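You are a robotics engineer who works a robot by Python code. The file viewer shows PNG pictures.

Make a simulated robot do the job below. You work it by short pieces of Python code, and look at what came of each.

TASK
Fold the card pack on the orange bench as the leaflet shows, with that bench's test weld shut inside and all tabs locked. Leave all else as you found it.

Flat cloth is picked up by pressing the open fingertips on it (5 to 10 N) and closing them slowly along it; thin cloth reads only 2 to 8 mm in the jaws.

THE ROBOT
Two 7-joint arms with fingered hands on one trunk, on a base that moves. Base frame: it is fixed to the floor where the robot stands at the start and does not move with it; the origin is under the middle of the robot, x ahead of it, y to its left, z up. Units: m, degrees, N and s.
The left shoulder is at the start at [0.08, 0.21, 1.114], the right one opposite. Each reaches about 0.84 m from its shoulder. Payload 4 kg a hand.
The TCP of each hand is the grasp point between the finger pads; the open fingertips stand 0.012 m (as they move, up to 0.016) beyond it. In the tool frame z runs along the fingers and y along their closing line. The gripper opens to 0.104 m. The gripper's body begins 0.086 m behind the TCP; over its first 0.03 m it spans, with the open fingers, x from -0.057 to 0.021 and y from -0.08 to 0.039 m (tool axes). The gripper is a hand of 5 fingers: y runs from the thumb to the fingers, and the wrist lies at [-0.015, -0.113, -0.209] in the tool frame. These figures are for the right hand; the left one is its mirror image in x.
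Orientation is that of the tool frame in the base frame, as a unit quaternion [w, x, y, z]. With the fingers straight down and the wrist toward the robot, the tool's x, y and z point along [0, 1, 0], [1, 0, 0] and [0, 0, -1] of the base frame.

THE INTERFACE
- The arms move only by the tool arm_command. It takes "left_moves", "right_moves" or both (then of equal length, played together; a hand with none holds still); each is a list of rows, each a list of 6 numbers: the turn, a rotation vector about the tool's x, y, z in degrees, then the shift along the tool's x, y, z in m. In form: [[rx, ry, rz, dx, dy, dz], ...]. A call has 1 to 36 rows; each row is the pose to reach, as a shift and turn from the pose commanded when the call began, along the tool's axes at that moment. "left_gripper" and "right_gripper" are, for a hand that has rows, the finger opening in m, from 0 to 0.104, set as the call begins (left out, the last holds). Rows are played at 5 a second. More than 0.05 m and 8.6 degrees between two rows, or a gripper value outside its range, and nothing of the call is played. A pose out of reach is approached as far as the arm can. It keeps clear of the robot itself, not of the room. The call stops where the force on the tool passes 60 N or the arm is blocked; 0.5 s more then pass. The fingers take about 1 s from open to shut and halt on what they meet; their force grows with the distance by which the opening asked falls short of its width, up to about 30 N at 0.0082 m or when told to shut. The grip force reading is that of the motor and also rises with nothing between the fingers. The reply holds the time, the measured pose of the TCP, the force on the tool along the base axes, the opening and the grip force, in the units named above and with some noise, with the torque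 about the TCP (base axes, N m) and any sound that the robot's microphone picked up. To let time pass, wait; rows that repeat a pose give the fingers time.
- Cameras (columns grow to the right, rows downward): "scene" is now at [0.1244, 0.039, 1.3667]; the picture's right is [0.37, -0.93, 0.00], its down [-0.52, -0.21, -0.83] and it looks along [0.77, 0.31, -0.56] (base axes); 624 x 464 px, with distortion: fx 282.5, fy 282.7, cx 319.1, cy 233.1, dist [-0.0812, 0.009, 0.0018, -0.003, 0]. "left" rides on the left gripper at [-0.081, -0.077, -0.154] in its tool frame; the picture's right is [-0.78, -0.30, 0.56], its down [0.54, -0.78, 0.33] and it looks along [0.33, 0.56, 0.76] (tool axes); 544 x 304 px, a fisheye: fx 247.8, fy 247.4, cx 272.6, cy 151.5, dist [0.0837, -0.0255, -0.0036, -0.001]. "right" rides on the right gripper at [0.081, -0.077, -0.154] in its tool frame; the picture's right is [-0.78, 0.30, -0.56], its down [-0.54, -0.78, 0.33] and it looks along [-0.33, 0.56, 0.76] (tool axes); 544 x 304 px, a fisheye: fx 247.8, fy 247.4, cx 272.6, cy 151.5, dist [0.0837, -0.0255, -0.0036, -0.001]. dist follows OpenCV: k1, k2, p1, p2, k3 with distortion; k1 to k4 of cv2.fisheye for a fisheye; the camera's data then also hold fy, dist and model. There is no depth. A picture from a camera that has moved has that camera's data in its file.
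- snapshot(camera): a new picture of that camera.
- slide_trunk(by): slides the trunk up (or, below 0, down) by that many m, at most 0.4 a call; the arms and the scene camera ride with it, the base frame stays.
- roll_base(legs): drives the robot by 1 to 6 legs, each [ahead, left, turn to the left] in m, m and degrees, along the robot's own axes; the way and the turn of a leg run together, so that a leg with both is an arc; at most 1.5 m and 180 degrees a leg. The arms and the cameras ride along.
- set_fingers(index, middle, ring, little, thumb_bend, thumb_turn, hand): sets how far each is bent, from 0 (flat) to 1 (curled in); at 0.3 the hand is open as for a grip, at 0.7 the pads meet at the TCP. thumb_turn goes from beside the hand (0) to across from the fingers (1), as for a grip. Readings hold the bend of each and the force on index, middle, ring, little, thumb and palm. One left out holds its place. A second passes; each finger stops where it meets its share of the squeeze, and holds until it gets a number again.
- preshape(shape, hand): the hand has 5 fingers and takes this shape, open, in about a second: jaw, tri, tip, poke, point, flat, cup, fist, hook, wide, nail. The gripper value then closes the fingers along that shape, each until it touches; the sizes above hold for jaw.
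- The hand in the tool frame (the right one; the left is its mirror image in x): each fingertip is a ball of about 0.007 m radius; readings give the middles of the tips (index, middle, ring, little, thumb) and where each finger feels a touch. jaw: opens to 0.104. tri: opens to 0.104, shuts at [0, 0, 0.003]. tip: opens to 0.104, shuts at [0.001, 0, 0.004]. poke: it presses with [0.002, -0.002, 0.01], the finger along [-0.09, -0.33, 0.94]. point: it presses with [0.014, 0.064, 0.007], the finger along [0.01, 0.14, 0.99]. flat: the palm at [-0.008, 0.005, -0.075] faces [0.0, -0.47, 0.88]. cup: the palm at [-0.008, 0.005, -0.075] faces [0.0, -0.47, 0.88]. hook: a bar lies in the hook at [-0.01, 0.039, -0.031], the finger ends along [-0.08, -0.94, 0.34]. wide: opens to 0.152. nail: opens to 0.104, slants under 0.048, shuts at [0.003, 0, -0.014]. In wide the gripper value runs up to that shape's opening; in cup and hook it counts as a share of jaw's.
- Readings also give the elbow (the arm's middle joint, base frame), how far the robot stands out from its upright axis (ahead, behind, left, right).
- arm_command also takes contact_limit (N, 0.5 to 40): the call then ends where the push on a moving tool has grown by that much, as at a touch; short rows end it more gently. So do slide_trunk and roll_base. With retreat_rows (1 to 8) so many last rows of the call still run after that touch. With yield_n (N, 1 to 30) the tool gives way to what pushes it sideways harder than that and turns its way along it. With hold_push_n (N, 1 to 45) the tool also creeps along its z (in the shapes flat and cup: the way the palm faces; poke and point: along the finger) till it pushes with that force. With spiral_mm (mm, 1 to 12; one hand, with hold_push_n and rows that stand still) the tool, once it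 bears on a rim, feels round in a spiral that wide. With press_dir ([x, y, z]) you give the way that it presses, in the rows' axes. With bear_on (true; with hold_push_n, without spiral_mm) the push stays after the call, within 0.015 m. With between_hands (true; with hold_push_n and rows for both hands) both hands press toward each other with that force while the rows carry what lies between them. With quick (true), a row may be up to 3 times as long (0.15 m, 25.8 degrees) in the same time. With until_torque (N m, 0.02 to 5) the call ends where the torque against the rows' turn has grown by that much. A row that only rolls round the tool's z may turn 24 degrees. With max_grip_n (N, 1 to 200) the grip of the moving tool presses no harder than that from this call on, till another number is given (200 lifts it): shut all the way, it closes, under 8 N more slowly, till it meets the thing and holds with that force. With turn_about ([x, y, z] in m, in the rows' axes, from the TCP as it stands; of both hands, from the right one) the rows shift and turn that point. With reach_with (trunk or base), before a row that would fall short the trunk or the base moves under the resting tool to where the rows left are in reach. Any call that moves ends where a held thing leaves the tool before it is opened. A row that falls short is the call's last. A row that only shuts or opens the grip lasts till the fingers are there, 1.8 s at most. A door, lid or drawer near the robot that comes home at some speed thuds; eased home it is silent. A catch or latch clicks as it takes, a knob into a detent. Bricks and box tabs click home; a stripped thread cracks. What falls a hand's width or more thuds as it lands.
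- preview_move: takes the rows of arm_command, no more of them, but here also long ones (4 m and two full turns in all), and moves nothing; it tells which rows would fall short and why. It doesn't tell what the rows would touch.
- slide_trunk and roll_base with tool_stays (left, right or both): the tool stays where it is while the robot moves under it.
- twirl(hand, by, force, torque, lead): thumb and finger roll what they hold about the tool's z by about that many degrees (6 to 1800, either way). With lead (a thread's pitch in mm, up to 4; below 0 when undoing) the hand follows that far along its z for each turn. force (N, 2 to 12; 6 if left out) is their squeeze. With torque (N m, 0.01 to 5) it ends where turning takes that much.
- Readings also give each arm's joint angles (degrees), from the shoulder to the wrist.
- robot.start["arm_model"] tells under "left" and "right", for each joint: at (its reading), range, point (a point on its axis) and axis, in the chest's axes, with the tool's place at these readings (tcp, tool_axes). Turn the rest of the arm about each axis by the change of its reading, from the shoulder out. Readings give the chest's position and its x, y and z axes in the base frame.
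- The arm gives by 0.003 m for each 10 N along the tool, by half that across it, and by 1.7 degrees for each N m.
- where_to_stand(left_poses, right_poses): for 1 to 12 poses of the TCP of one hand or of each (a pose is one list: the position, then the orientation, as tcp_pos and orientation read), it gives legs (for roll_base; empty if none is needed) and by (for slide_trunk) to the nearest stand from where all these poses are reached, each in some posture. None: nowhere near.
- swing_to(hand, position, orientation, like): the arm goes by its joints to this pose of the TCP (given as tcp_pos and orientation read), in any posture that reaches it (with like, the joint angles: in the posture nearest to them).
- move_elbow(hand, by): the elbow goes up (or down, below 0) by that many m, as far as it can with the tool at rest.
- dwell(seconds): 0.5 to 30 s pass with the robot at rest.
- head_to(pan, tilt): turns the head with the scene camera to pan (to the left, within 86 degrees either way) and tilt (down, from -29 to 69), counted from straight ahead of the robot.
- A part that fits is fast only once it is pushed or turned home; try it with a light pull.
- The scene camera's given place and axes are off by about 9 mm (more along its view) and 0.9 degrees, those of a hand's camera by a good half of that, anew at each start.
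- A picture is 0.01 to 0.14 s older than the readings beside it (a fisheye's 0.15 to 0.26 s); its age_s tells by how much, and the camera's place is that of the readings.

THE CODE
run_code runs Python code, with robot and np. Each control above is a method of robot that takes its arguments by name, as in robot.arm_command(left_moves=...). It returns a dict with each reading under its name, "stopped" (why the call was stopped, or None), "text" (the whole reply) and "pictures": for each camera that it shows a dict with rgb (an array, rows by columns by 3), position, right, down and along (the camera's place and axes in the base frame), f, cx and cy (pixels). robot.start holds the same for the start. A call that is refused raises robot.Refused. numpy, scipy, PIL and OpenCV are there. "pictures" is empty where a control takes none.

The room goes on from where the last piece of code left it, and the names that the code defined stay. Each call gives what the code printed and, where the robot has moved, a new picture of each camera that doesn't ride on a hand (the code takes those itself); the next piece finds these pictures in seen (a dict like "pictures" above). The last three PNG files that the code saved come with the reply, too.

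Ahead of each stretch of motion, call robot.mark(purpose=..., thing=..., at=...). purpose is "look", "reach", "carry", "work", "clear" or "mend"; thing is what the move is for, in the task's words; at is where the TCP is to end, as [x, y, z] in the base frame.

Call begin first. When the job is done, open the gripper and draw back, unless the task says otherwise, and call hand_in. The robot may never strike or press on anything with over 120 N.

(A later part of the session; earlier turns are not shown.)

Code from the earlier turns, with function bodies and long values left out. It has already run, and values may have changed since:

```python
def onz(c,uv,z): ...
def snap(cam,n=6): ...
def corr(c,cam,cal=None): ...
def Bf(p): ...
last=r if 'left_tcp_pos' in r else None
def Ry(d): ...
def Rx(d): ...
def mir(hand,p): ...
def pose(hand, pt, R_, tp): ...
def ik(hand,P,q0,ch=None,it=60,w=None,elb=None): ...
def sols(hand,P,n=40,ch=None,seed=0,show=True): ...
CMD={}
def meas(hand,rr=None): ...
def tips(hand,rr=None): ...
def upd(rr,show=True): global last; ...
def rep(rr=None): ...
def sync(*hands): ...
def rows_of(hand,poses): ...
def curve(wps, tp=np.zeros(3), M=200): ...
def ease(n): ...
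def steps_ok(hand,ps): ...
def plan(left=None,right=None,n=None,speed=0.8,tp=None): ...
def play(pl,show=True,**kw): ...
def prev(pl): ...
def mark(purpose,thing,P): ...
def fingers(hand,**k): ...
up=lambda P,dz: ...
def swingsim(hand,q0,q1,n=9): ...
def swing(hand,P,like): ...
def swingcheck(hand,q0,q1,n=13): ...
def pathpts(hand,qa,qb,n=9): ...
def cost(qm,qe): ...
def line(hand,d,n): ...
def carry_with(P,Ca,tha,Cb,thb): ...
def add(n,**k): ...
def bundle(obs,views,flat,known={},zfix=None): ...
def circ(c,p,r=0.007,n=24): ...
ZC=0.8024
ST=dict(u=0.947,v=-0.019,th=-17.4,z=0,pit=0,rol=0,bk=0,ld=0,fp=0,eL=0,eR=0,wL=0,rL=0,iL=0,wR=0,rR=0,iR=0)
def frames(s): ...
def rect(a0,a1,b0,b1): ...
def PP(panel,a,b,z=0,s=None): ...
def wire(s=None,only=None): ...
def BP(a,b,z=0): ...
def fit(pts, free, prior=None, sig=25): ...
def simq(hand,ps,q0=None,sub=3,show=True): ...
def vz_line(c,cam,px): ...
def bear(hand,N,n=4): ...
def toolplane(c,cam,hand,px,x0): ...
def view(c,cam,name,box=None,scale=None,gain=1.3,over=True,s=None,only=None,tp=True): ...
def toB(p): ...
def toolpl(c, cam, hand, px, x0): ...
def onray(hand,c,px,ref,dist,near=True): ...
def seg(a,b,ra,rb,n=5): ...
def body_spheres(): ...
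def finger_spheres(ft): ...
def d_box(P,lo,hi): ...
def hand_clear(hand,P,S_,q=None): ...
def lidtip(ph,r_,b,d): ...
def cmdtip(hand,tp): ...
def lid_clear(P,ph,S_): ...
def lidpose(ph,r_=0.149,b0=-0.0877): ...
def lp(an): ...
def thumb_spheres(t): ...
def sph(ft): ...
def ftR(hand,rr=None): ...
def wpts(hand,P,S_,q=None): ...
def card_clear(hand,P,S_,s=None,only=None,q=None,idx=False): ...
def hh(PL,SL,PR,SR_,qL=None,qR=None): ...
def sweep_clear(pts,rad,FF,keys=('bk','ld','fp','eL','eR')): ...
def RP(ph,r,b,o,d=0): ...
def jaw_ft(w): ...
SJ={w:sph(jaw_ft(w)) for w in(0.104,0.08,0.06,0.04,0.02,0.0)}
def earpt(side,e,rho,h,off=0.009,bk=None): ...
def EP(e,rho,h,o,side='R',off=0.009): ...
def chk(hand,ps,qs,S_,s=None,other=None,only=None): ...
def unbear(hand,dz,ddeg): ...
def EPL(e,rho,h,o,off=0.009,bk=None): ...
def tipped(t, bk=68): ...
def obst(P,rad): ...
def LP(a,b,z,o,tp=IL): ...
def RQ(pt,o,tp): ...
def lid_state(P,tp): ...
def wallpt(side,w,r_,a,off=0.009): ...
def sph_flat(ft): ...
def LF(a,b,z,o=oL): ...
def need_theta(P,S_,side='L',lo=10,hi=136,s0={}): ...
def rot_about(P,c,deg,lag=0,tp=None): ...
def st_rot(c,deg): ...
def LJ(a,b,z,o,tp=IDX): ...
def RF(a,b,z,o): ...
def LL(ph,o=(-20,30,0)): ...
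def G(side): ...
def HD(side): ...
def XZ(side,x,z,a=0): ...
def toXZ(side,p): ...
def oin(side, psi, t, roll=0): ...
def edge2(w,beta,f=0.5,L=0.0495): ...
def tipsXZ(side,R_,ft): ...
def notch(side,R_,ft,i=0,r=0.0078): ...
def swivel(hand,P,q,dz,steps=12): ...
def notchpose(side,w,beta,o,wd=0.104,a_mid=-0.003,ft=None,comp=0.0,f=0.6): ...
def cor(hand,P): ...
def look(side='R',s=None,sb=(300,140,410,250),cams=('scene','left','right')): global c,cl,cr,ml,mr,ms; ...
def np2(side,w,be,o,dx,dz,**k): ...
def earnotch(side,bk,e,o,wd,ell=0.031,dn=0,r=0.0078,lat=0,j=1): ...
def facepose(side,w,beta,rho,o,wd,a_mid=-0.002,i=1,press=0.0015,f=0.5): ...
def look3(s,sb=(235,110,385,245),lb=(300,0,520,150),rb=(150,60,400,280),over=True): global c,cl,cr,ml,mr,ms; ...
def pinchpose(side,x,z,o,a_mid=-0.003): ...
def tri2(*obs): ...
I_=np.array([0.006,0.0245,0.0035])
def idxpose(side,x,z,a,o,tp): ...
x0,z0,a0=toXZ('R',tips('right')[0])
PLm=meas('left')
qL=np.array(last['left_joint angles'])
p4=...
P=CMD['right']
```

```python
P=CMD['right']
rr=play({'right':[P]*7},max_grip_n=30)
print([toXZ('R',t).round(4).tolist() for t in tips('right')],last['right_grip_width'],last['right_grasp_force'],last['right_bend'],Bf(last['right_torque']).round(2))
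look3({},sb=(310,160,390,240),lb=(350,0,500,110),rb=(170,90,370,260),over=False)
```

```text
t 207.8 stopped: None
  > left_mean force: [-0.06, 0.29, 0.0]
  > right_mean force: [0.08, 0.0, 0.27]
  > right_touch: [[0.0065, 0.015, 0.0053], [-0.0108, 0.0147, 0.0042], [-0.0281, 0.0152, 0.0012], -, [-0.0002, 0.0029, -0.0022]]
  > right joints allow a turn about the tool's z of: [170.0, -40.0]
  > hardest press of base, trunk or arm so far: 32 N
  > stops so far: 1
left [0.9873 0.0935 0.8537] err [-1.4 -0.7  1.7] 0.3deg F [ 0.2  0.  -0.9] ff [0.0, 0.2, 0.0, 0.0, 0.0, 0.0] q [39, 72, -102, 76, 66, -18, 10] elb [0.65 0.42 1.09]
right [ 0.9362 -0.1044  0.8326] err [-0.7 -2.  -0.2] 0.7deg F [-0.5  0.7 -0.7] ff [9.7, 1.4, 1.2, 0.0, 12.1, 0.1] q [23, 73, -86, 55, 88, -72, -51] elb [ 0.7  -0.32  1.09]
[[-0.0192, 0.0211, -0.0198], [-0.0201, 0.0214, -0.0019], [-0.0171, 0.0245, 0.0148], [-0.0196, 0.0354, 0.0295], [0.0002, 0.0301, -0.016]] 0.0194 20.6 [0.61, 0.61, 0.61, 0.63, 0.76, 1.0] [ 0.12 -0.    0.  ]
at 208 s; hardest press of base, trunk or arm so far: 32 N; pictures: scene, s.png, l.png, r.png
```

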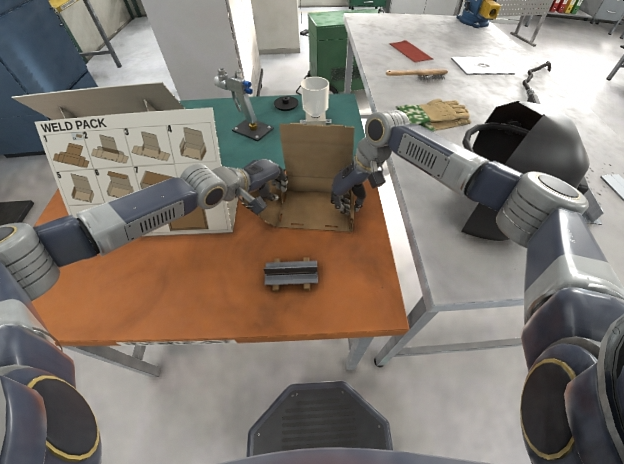

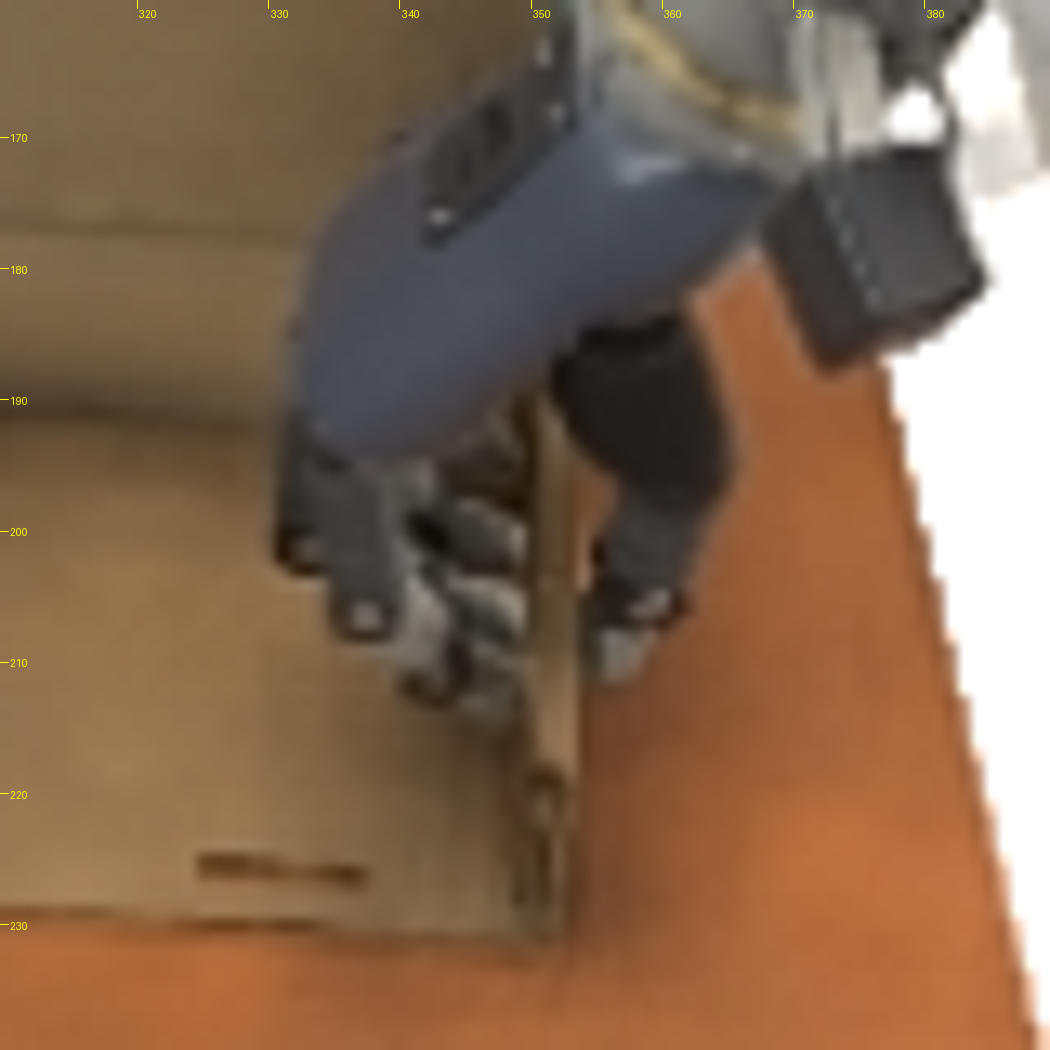

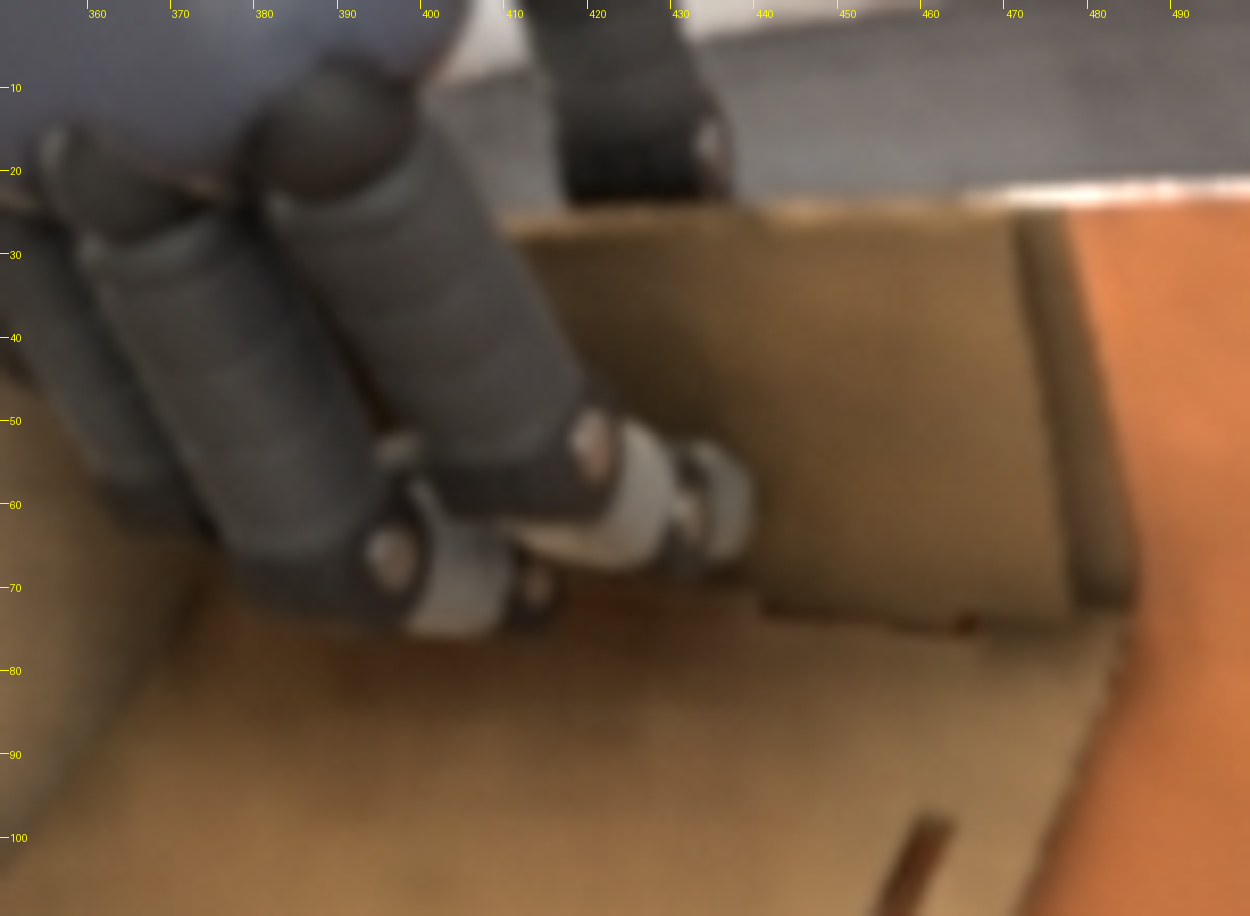

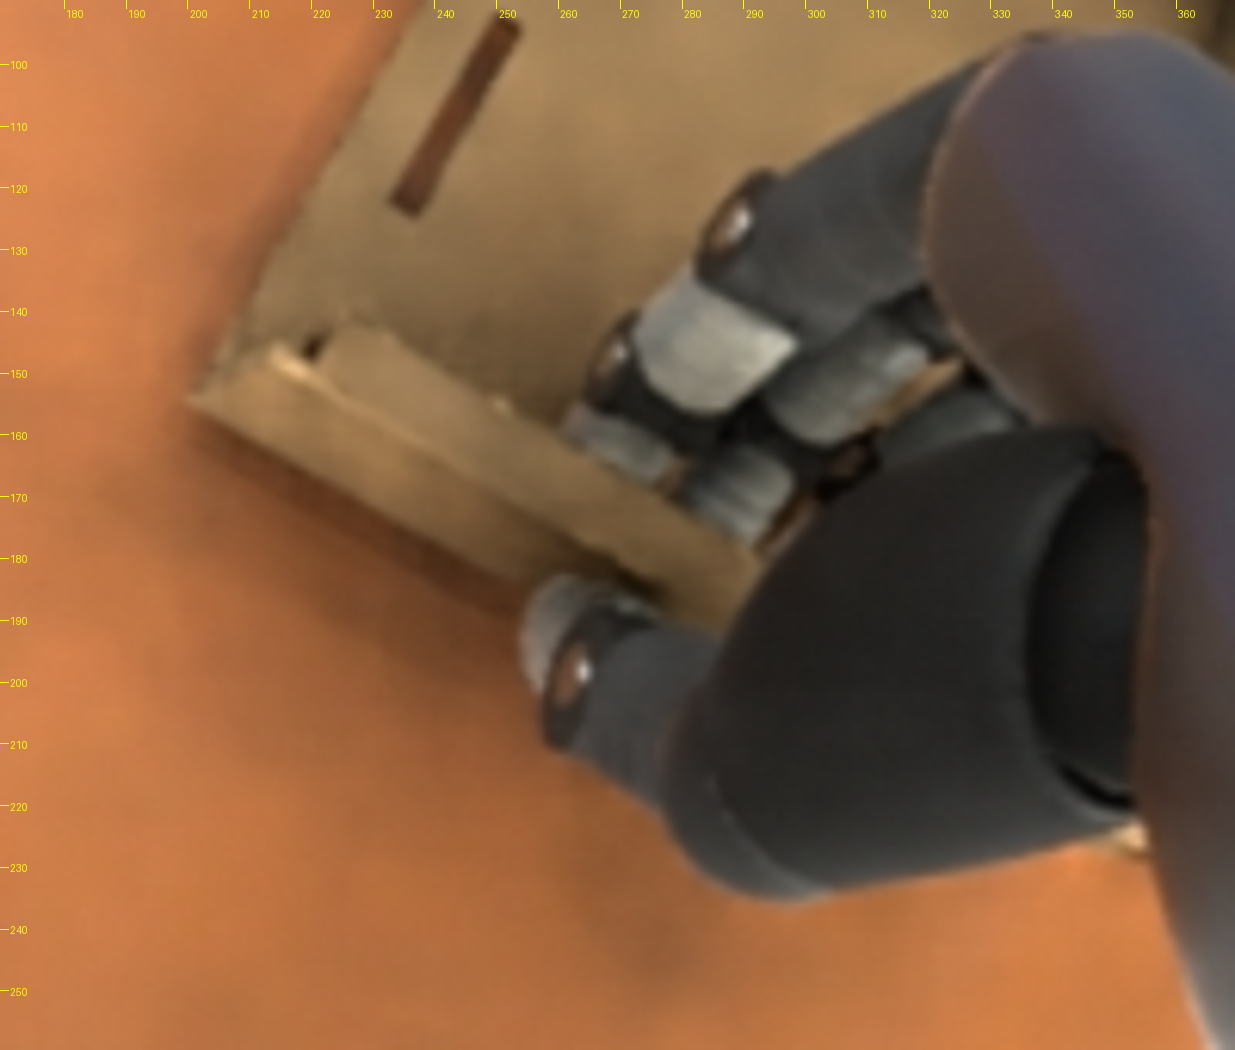

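```python
print([l for l in last['text'].split('\n') if 'sound' in l.lower() or 'click' in l.lower()], [k for k in last if not k.startswith(('left','right'))])
cl=snap('left',12); c=snap('scene',12)
ml=view(cl,'left','l.png',box=(400,10,500,135),over=False,gain=2.6)
ms=view(c,'scene','s.png',box=(275,200,365,240),over=False,gain=2.0)
```

```text
[] ['stopped', 'text', 'time', 'trunk travel left (down, up)', 'robot x, y, heading', 'stands out', 'chest position', 'chest axes', 'head pan, tilt', 'hardest press of base, trunk or arm so far', 'stops so far', 'pictures']
at 208 s; hardest press of base, trunk or arm so far: 32 N; pictures: l.png, s.png
```

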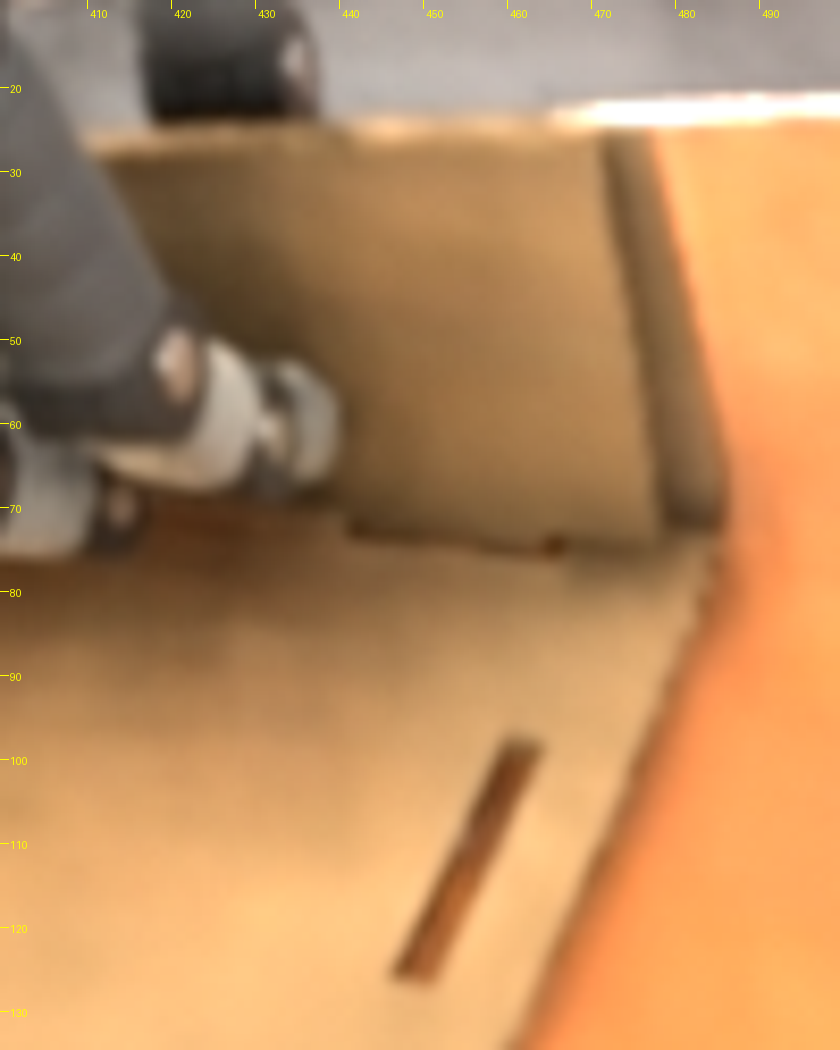

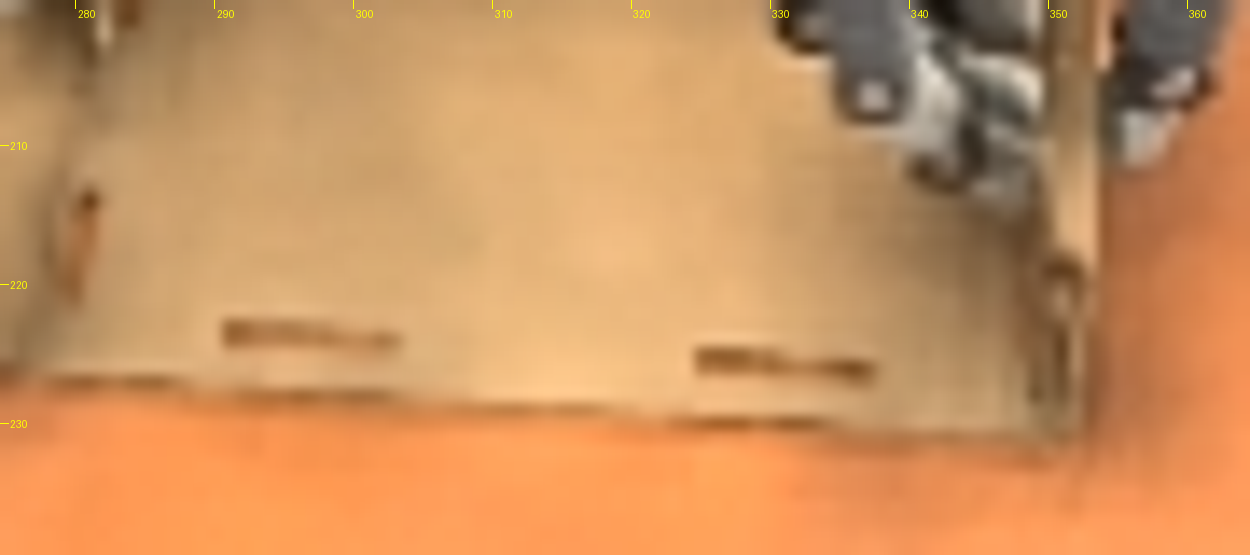

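```python
P=CMD['right']; p5=[up(P,d) for d in(-0.002,-0.004,-0.006,-0.0075,-0.0085)]
mark('work','right inner wall and its tabs',p5[-1])
rr=play({'right':p5})
print([toXZ('R',t).round(4).tolist() for t in tips('right')],last['right_grip_width'],last['right_grasp_force'],last['right_bend'],Bf(last['right_torque']).round(2))
look3({},sb=(310,160,390,240),lb=(350,0,500,110),rb=(170,90,370,260),over=False)
```

```text
t 209.1 stopped: None
  > left_touch: [-, [0.0066, 0.0204, 0.0085], -, -, -]
  > right_touch: [[0.0065, 0.0126, 0.0041], [-0.0113, 0.0147, 0.004], [-0.0271, 0.0141, 0.0013], -, [0.0004, 0.0017, -0.0006]]
  > right joints allow a turn about the tool's z of: [170.0, -40.0]
  > hardest press of base, trunk or arm so far: 32 N
  > stops so far: 1
left [0.9866 0.0929 0.854 ] err [-2.2 -1.2  2. ] 0.3deg F [0.1 0.4 0.5] ff [0.1, 0.4, 0.0, 0.0, 0.1, 0.0] q [38, 72, -103, 76, 66, -18, 10] elb [0.65 0.42 1.09]
right [ 0.9372 -0.1037  0.8306] err [ 0.3 -1.3  6.3] 0.3deg F [ 0.1 -1.4 13.7] ff [14.8, 3.6, 2.1, 0.1, 21.5, 0.1] q [22, 73, -85, 54, 88, -71, -51] elb [ 0.69 -0.32  1.1 ]
[[-0.018, 0.0197, -0.0197], [-0.0181, 0.0207, -0.0015], [-0.0173, 0.0237, 0.0146], [-0.0199, 0.0349, 0.0292], [0.0, 0.0281, -0.0153]] 0.0172 30.0 [0.63, 0.63, 0.62, 0.64, 0.75, 1.0] [ 0.23 -0.03  0.  ]
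at 209 s; hardest press of base, trunk or arm so far: 32 N; pictures: scene, s.png, l.png, r.png
```

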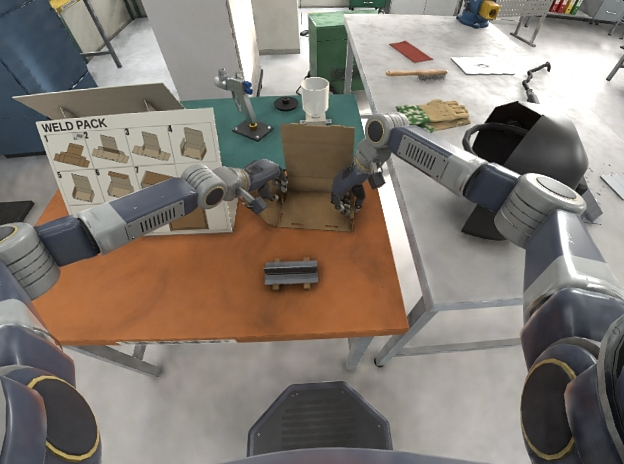

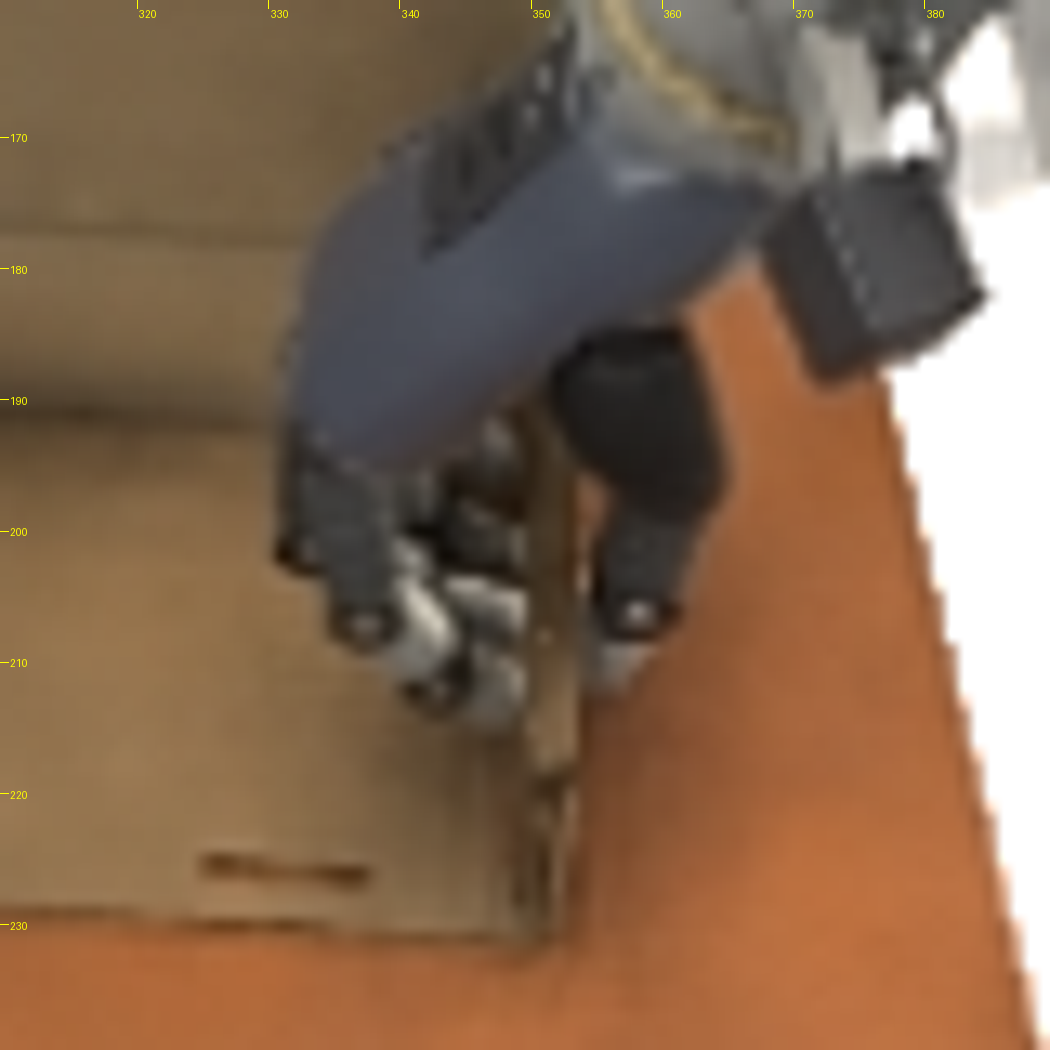

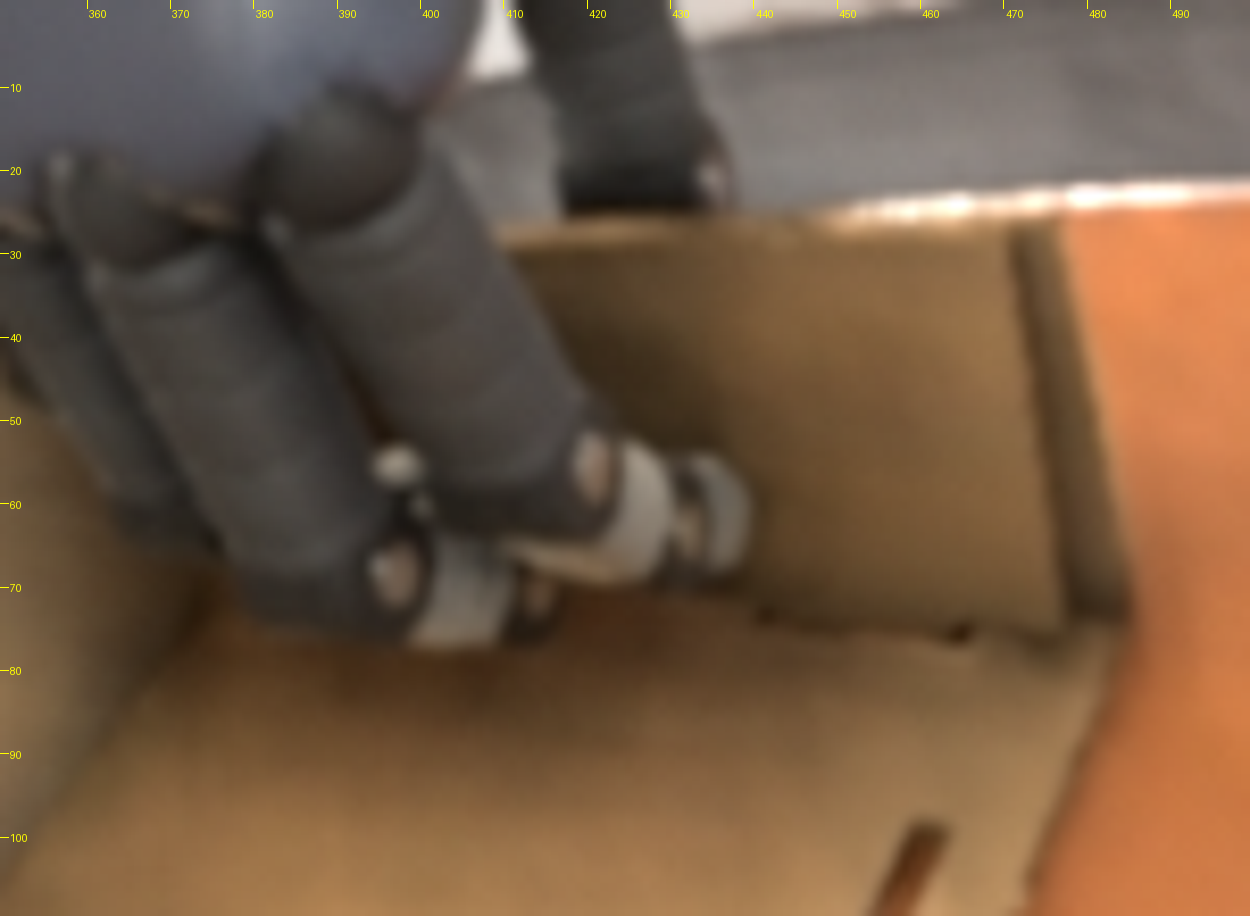

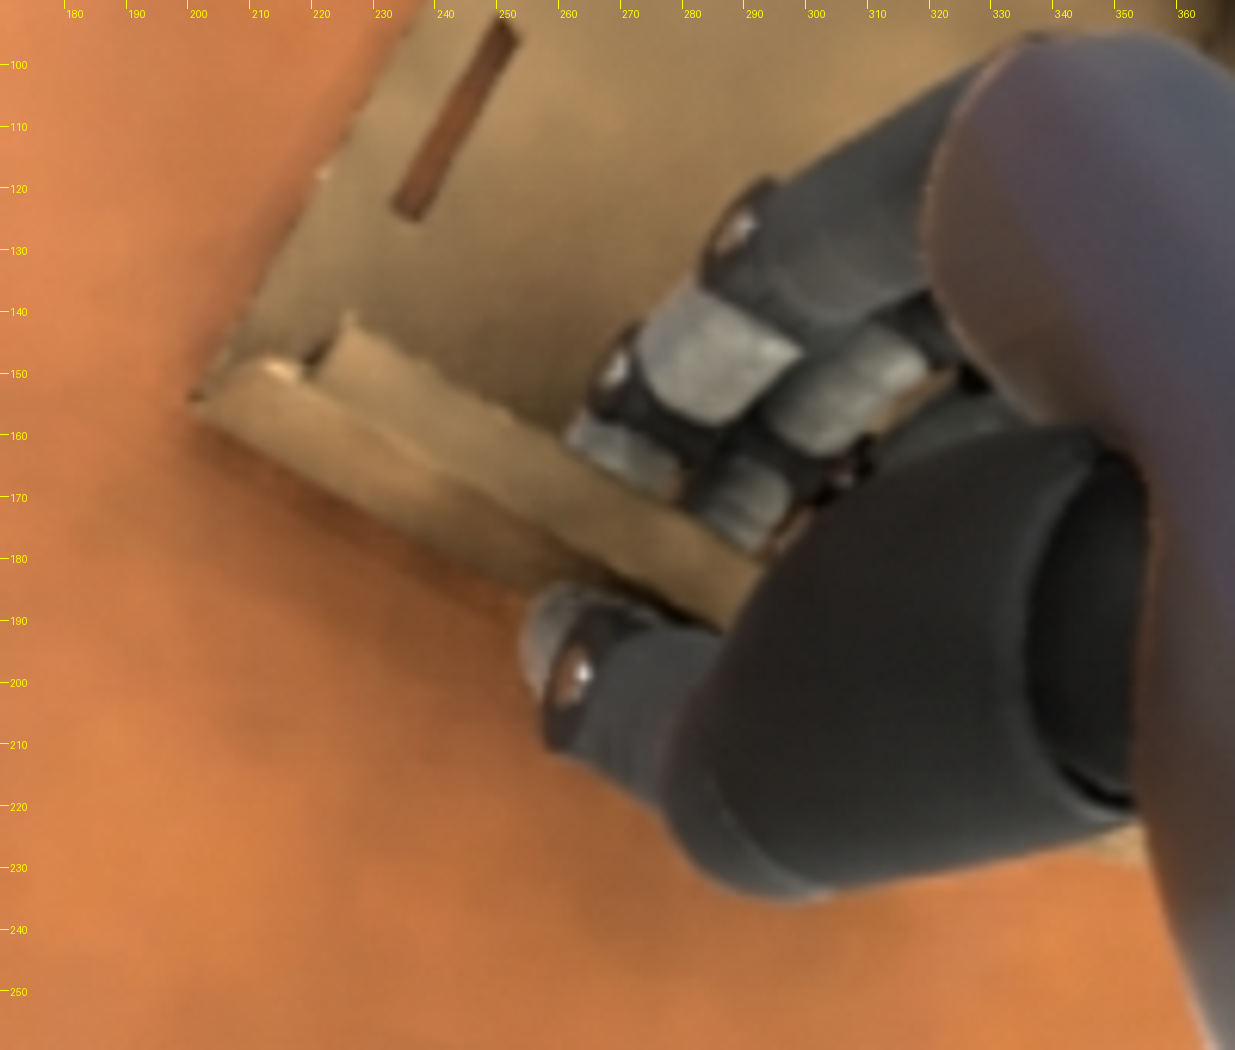

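```python
cl=snap('left',12); c=snap('scene',12); cr=snap('right',12)
ml=view(cl,'left','l.png',box=(330,10,500,235),over=False,gain=2.2)
ms=view(c,'scene','s.png',box=(275,180,365,240),over=False,gain=2.0)
mr=view(cr,'right','r.png',box=(190,10,330,200),over=False,gain=2.0)
```

```text
at 209 s; hardest press of base, trunk or arm so far: 32 N; pictures: l.png, s.png, r.png
```

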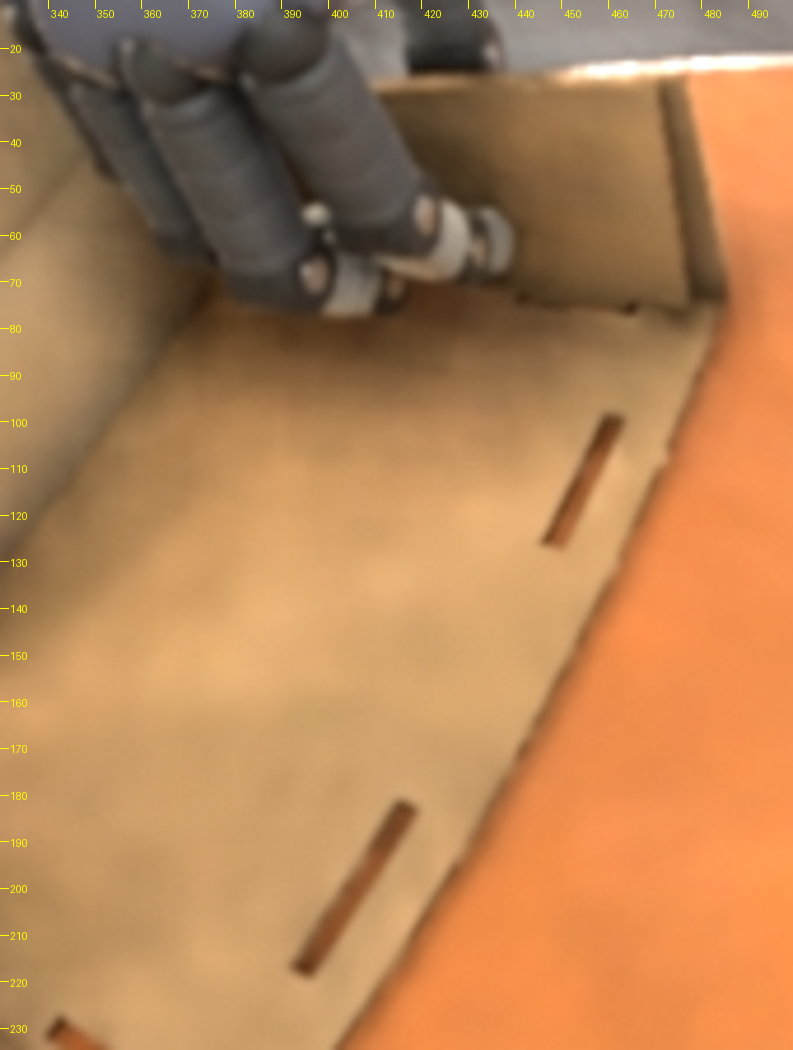

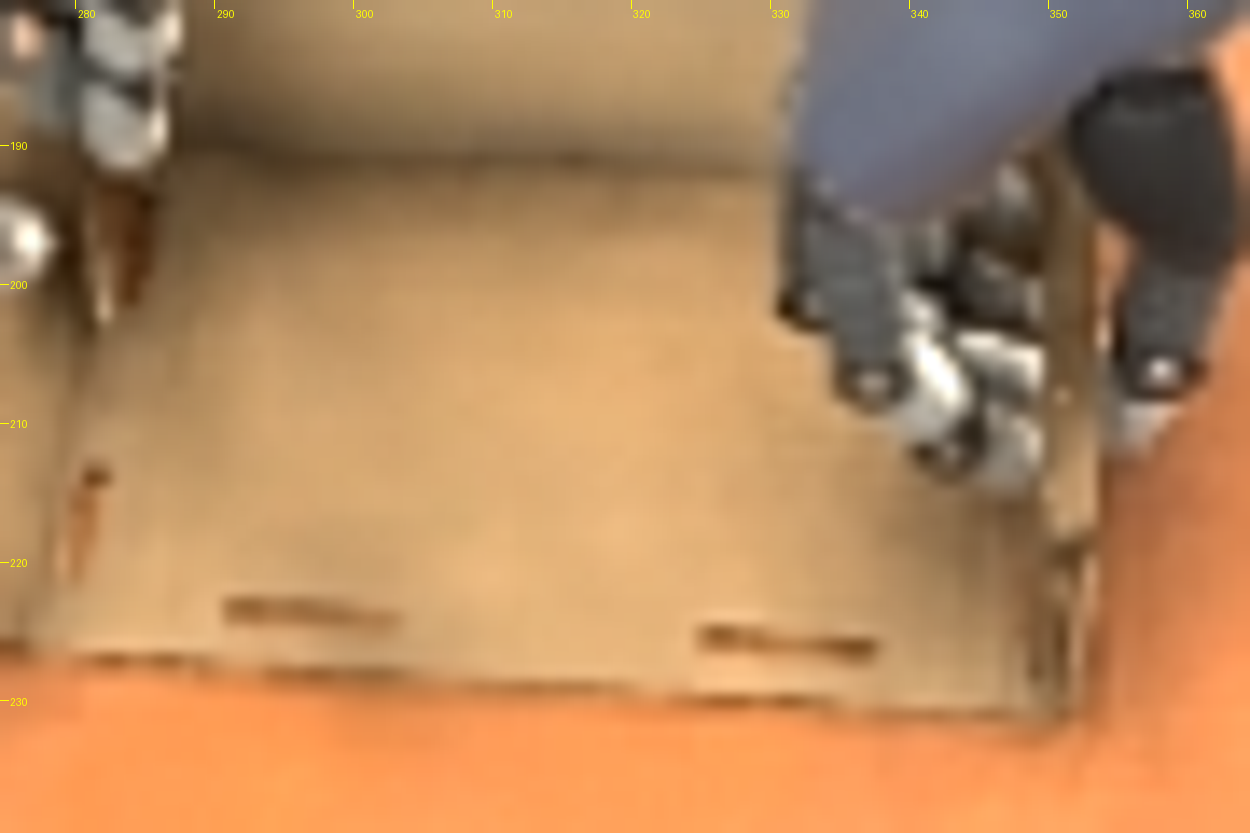

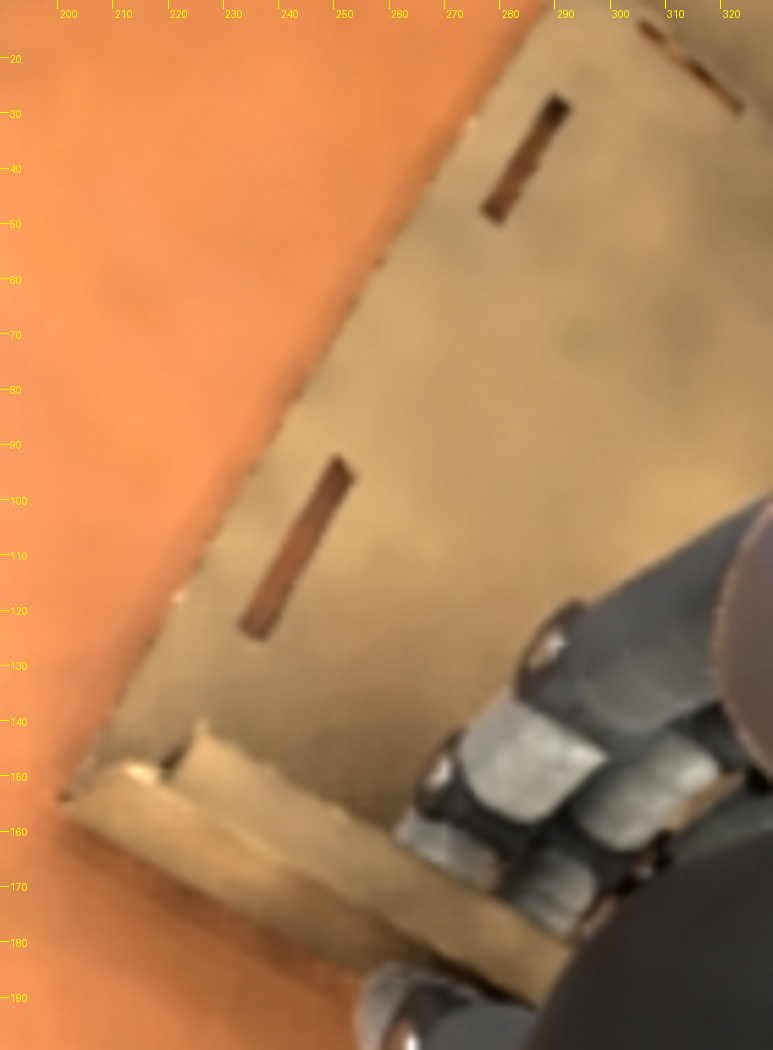

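```python
fit([(cl,'left',ml(583,481),'base',-0.0545,-0.045),(cl,'left',ml(355,888),'base',-0.0545,0.045),(cr,'right',mr(297,548),'base',-0.0545,-0.045),(cr,'right',mr(526,160),'base',-0.0545,0.045),
     (c,'scene',ms(312,614),'base',-0.0545,0.045),(c,'scene',ms(790,643),'base',-0.0545,-0.045)],['u','v','th'])
for nm,obs in[('rim in',[(cl,'left',ml(657,82)),(cr,'right',mr(202,728))]),('wall top',[(cl,'left',ml(685,78)),(cr,'right',mr(125,765))]),('hinge',[(cl,'left',ml(727,300)),(cr,'right',mr(62,803))]),('bottom',[(cl,'left',ml(688,306)),(c,'scene',ms(1030,690))])]:
    X,e=tri2(*obs); print(nm,toXZ('R',X).round(4),e)
for nm,px in[('slot end front',(630,309)),('slot end back',(522,299))]: print(nm,toXZ('R',Bf(onz(corr(cl,'left'),np.array([ml(*px)]),ZC)[0])).round(4))
view(cl,'left','l.png',box=(425,15,495,105),over=True,gain=2.5,s={**ST,'wR':90,'rR':90,'iR':90},tp=False)
view(cl,'left','s.png',box=(425,15,495,105),over=False,gain=2.8)
```

```text
{'u': 0.9637, 'v': -0.0055, 'th': -7.6} res [ 0.  -0.3 -0.9  0.9 -0.5  1.1 -0.3 -0.2  0.2  0.5 -0.   0.6]
rim in [-0.0087  0.0553 -0.065 ] [0.8, 0.8]
wall top [-0.0019  0.0518 -0.0689] [0.2, 0.2]
hinge [-0.0018  0.0007 -0.0675] [0.6, 0.6]
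bottom [-0.0082  0.0035 -0.062 ] [0.3, 0.3]
slot end front [-0.0071  0.     -0.0482]
slot end back [-0.0075  0.     -0.0232]
at 209 s; hardest press of base, trunk or arm so far: 32 N; pictures: l.png, s.png
```

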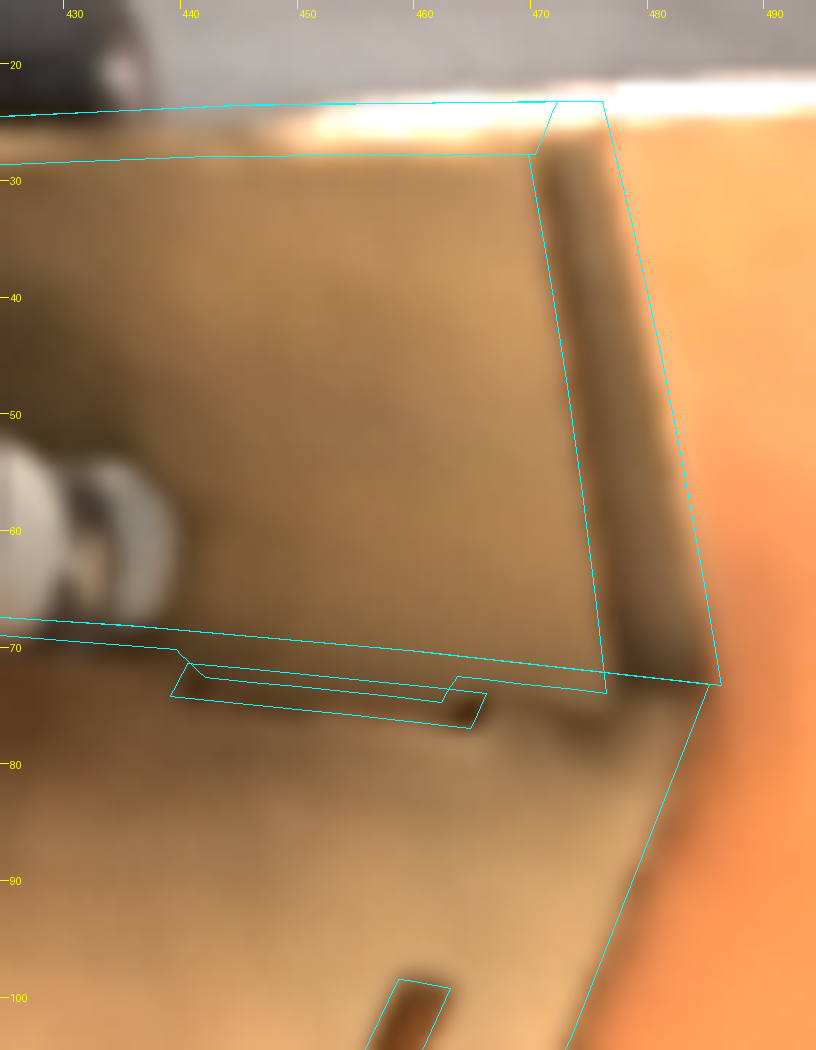

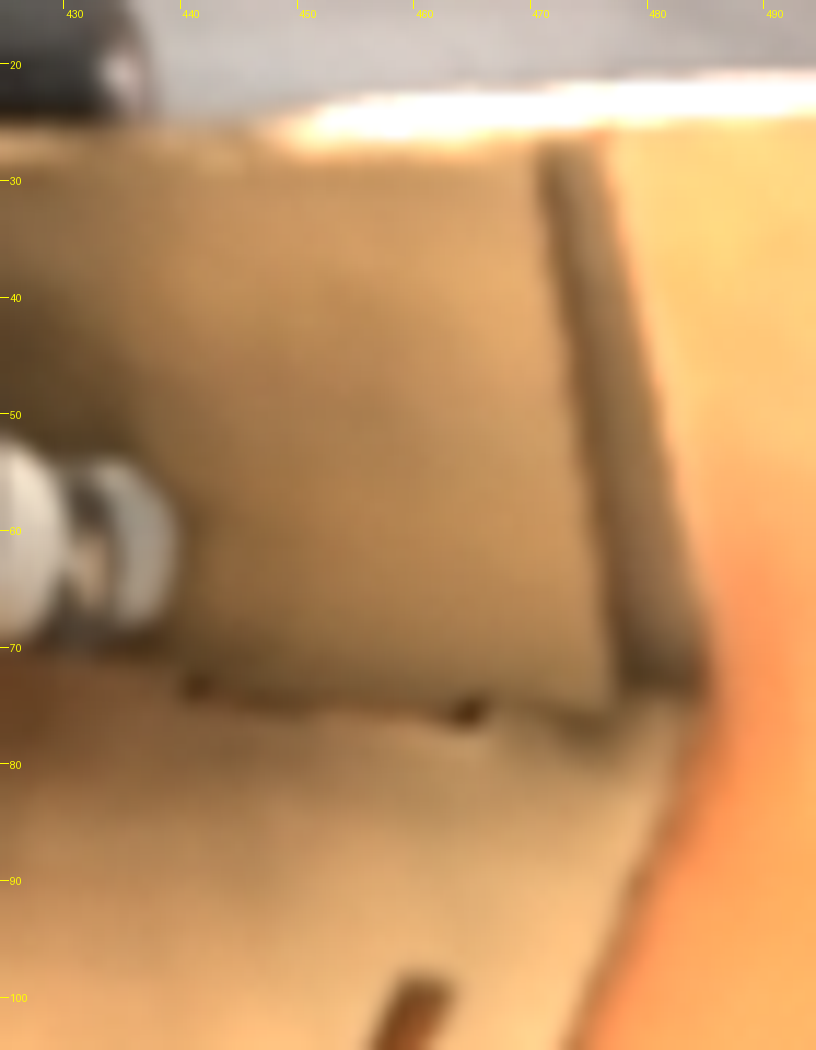

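```python
ST.update(wR=91,rR=62,iR=117,eR=90,bk=85,eL=86,ld=12)
ml=view(cl,'left','l.png',box=(200,110,380,250),over=True,gain=2.0)
mr=view(cr,'right','r.png',box=(290,0,544,200),over=True,gain=2.0)
ms=view(c,'scene','s.png',box=(245,115,385,240),over=True,gain=1.5)
print([toB(t).round(4).tolist() for t in tips('left')])
```

```text
[[0.0197, 0.088, 0.0528], [0.0283, 0.1013, 0.0523], [0.0362, 0.1167, 0.0569], [0.0423, 0.1317, 0.068], [-0.0015, 0.1076, 0.0433]]
at 209 s; hardest press of base, trunk or arm so far: 32 N; pictures: l.png, r.png, s.png
```

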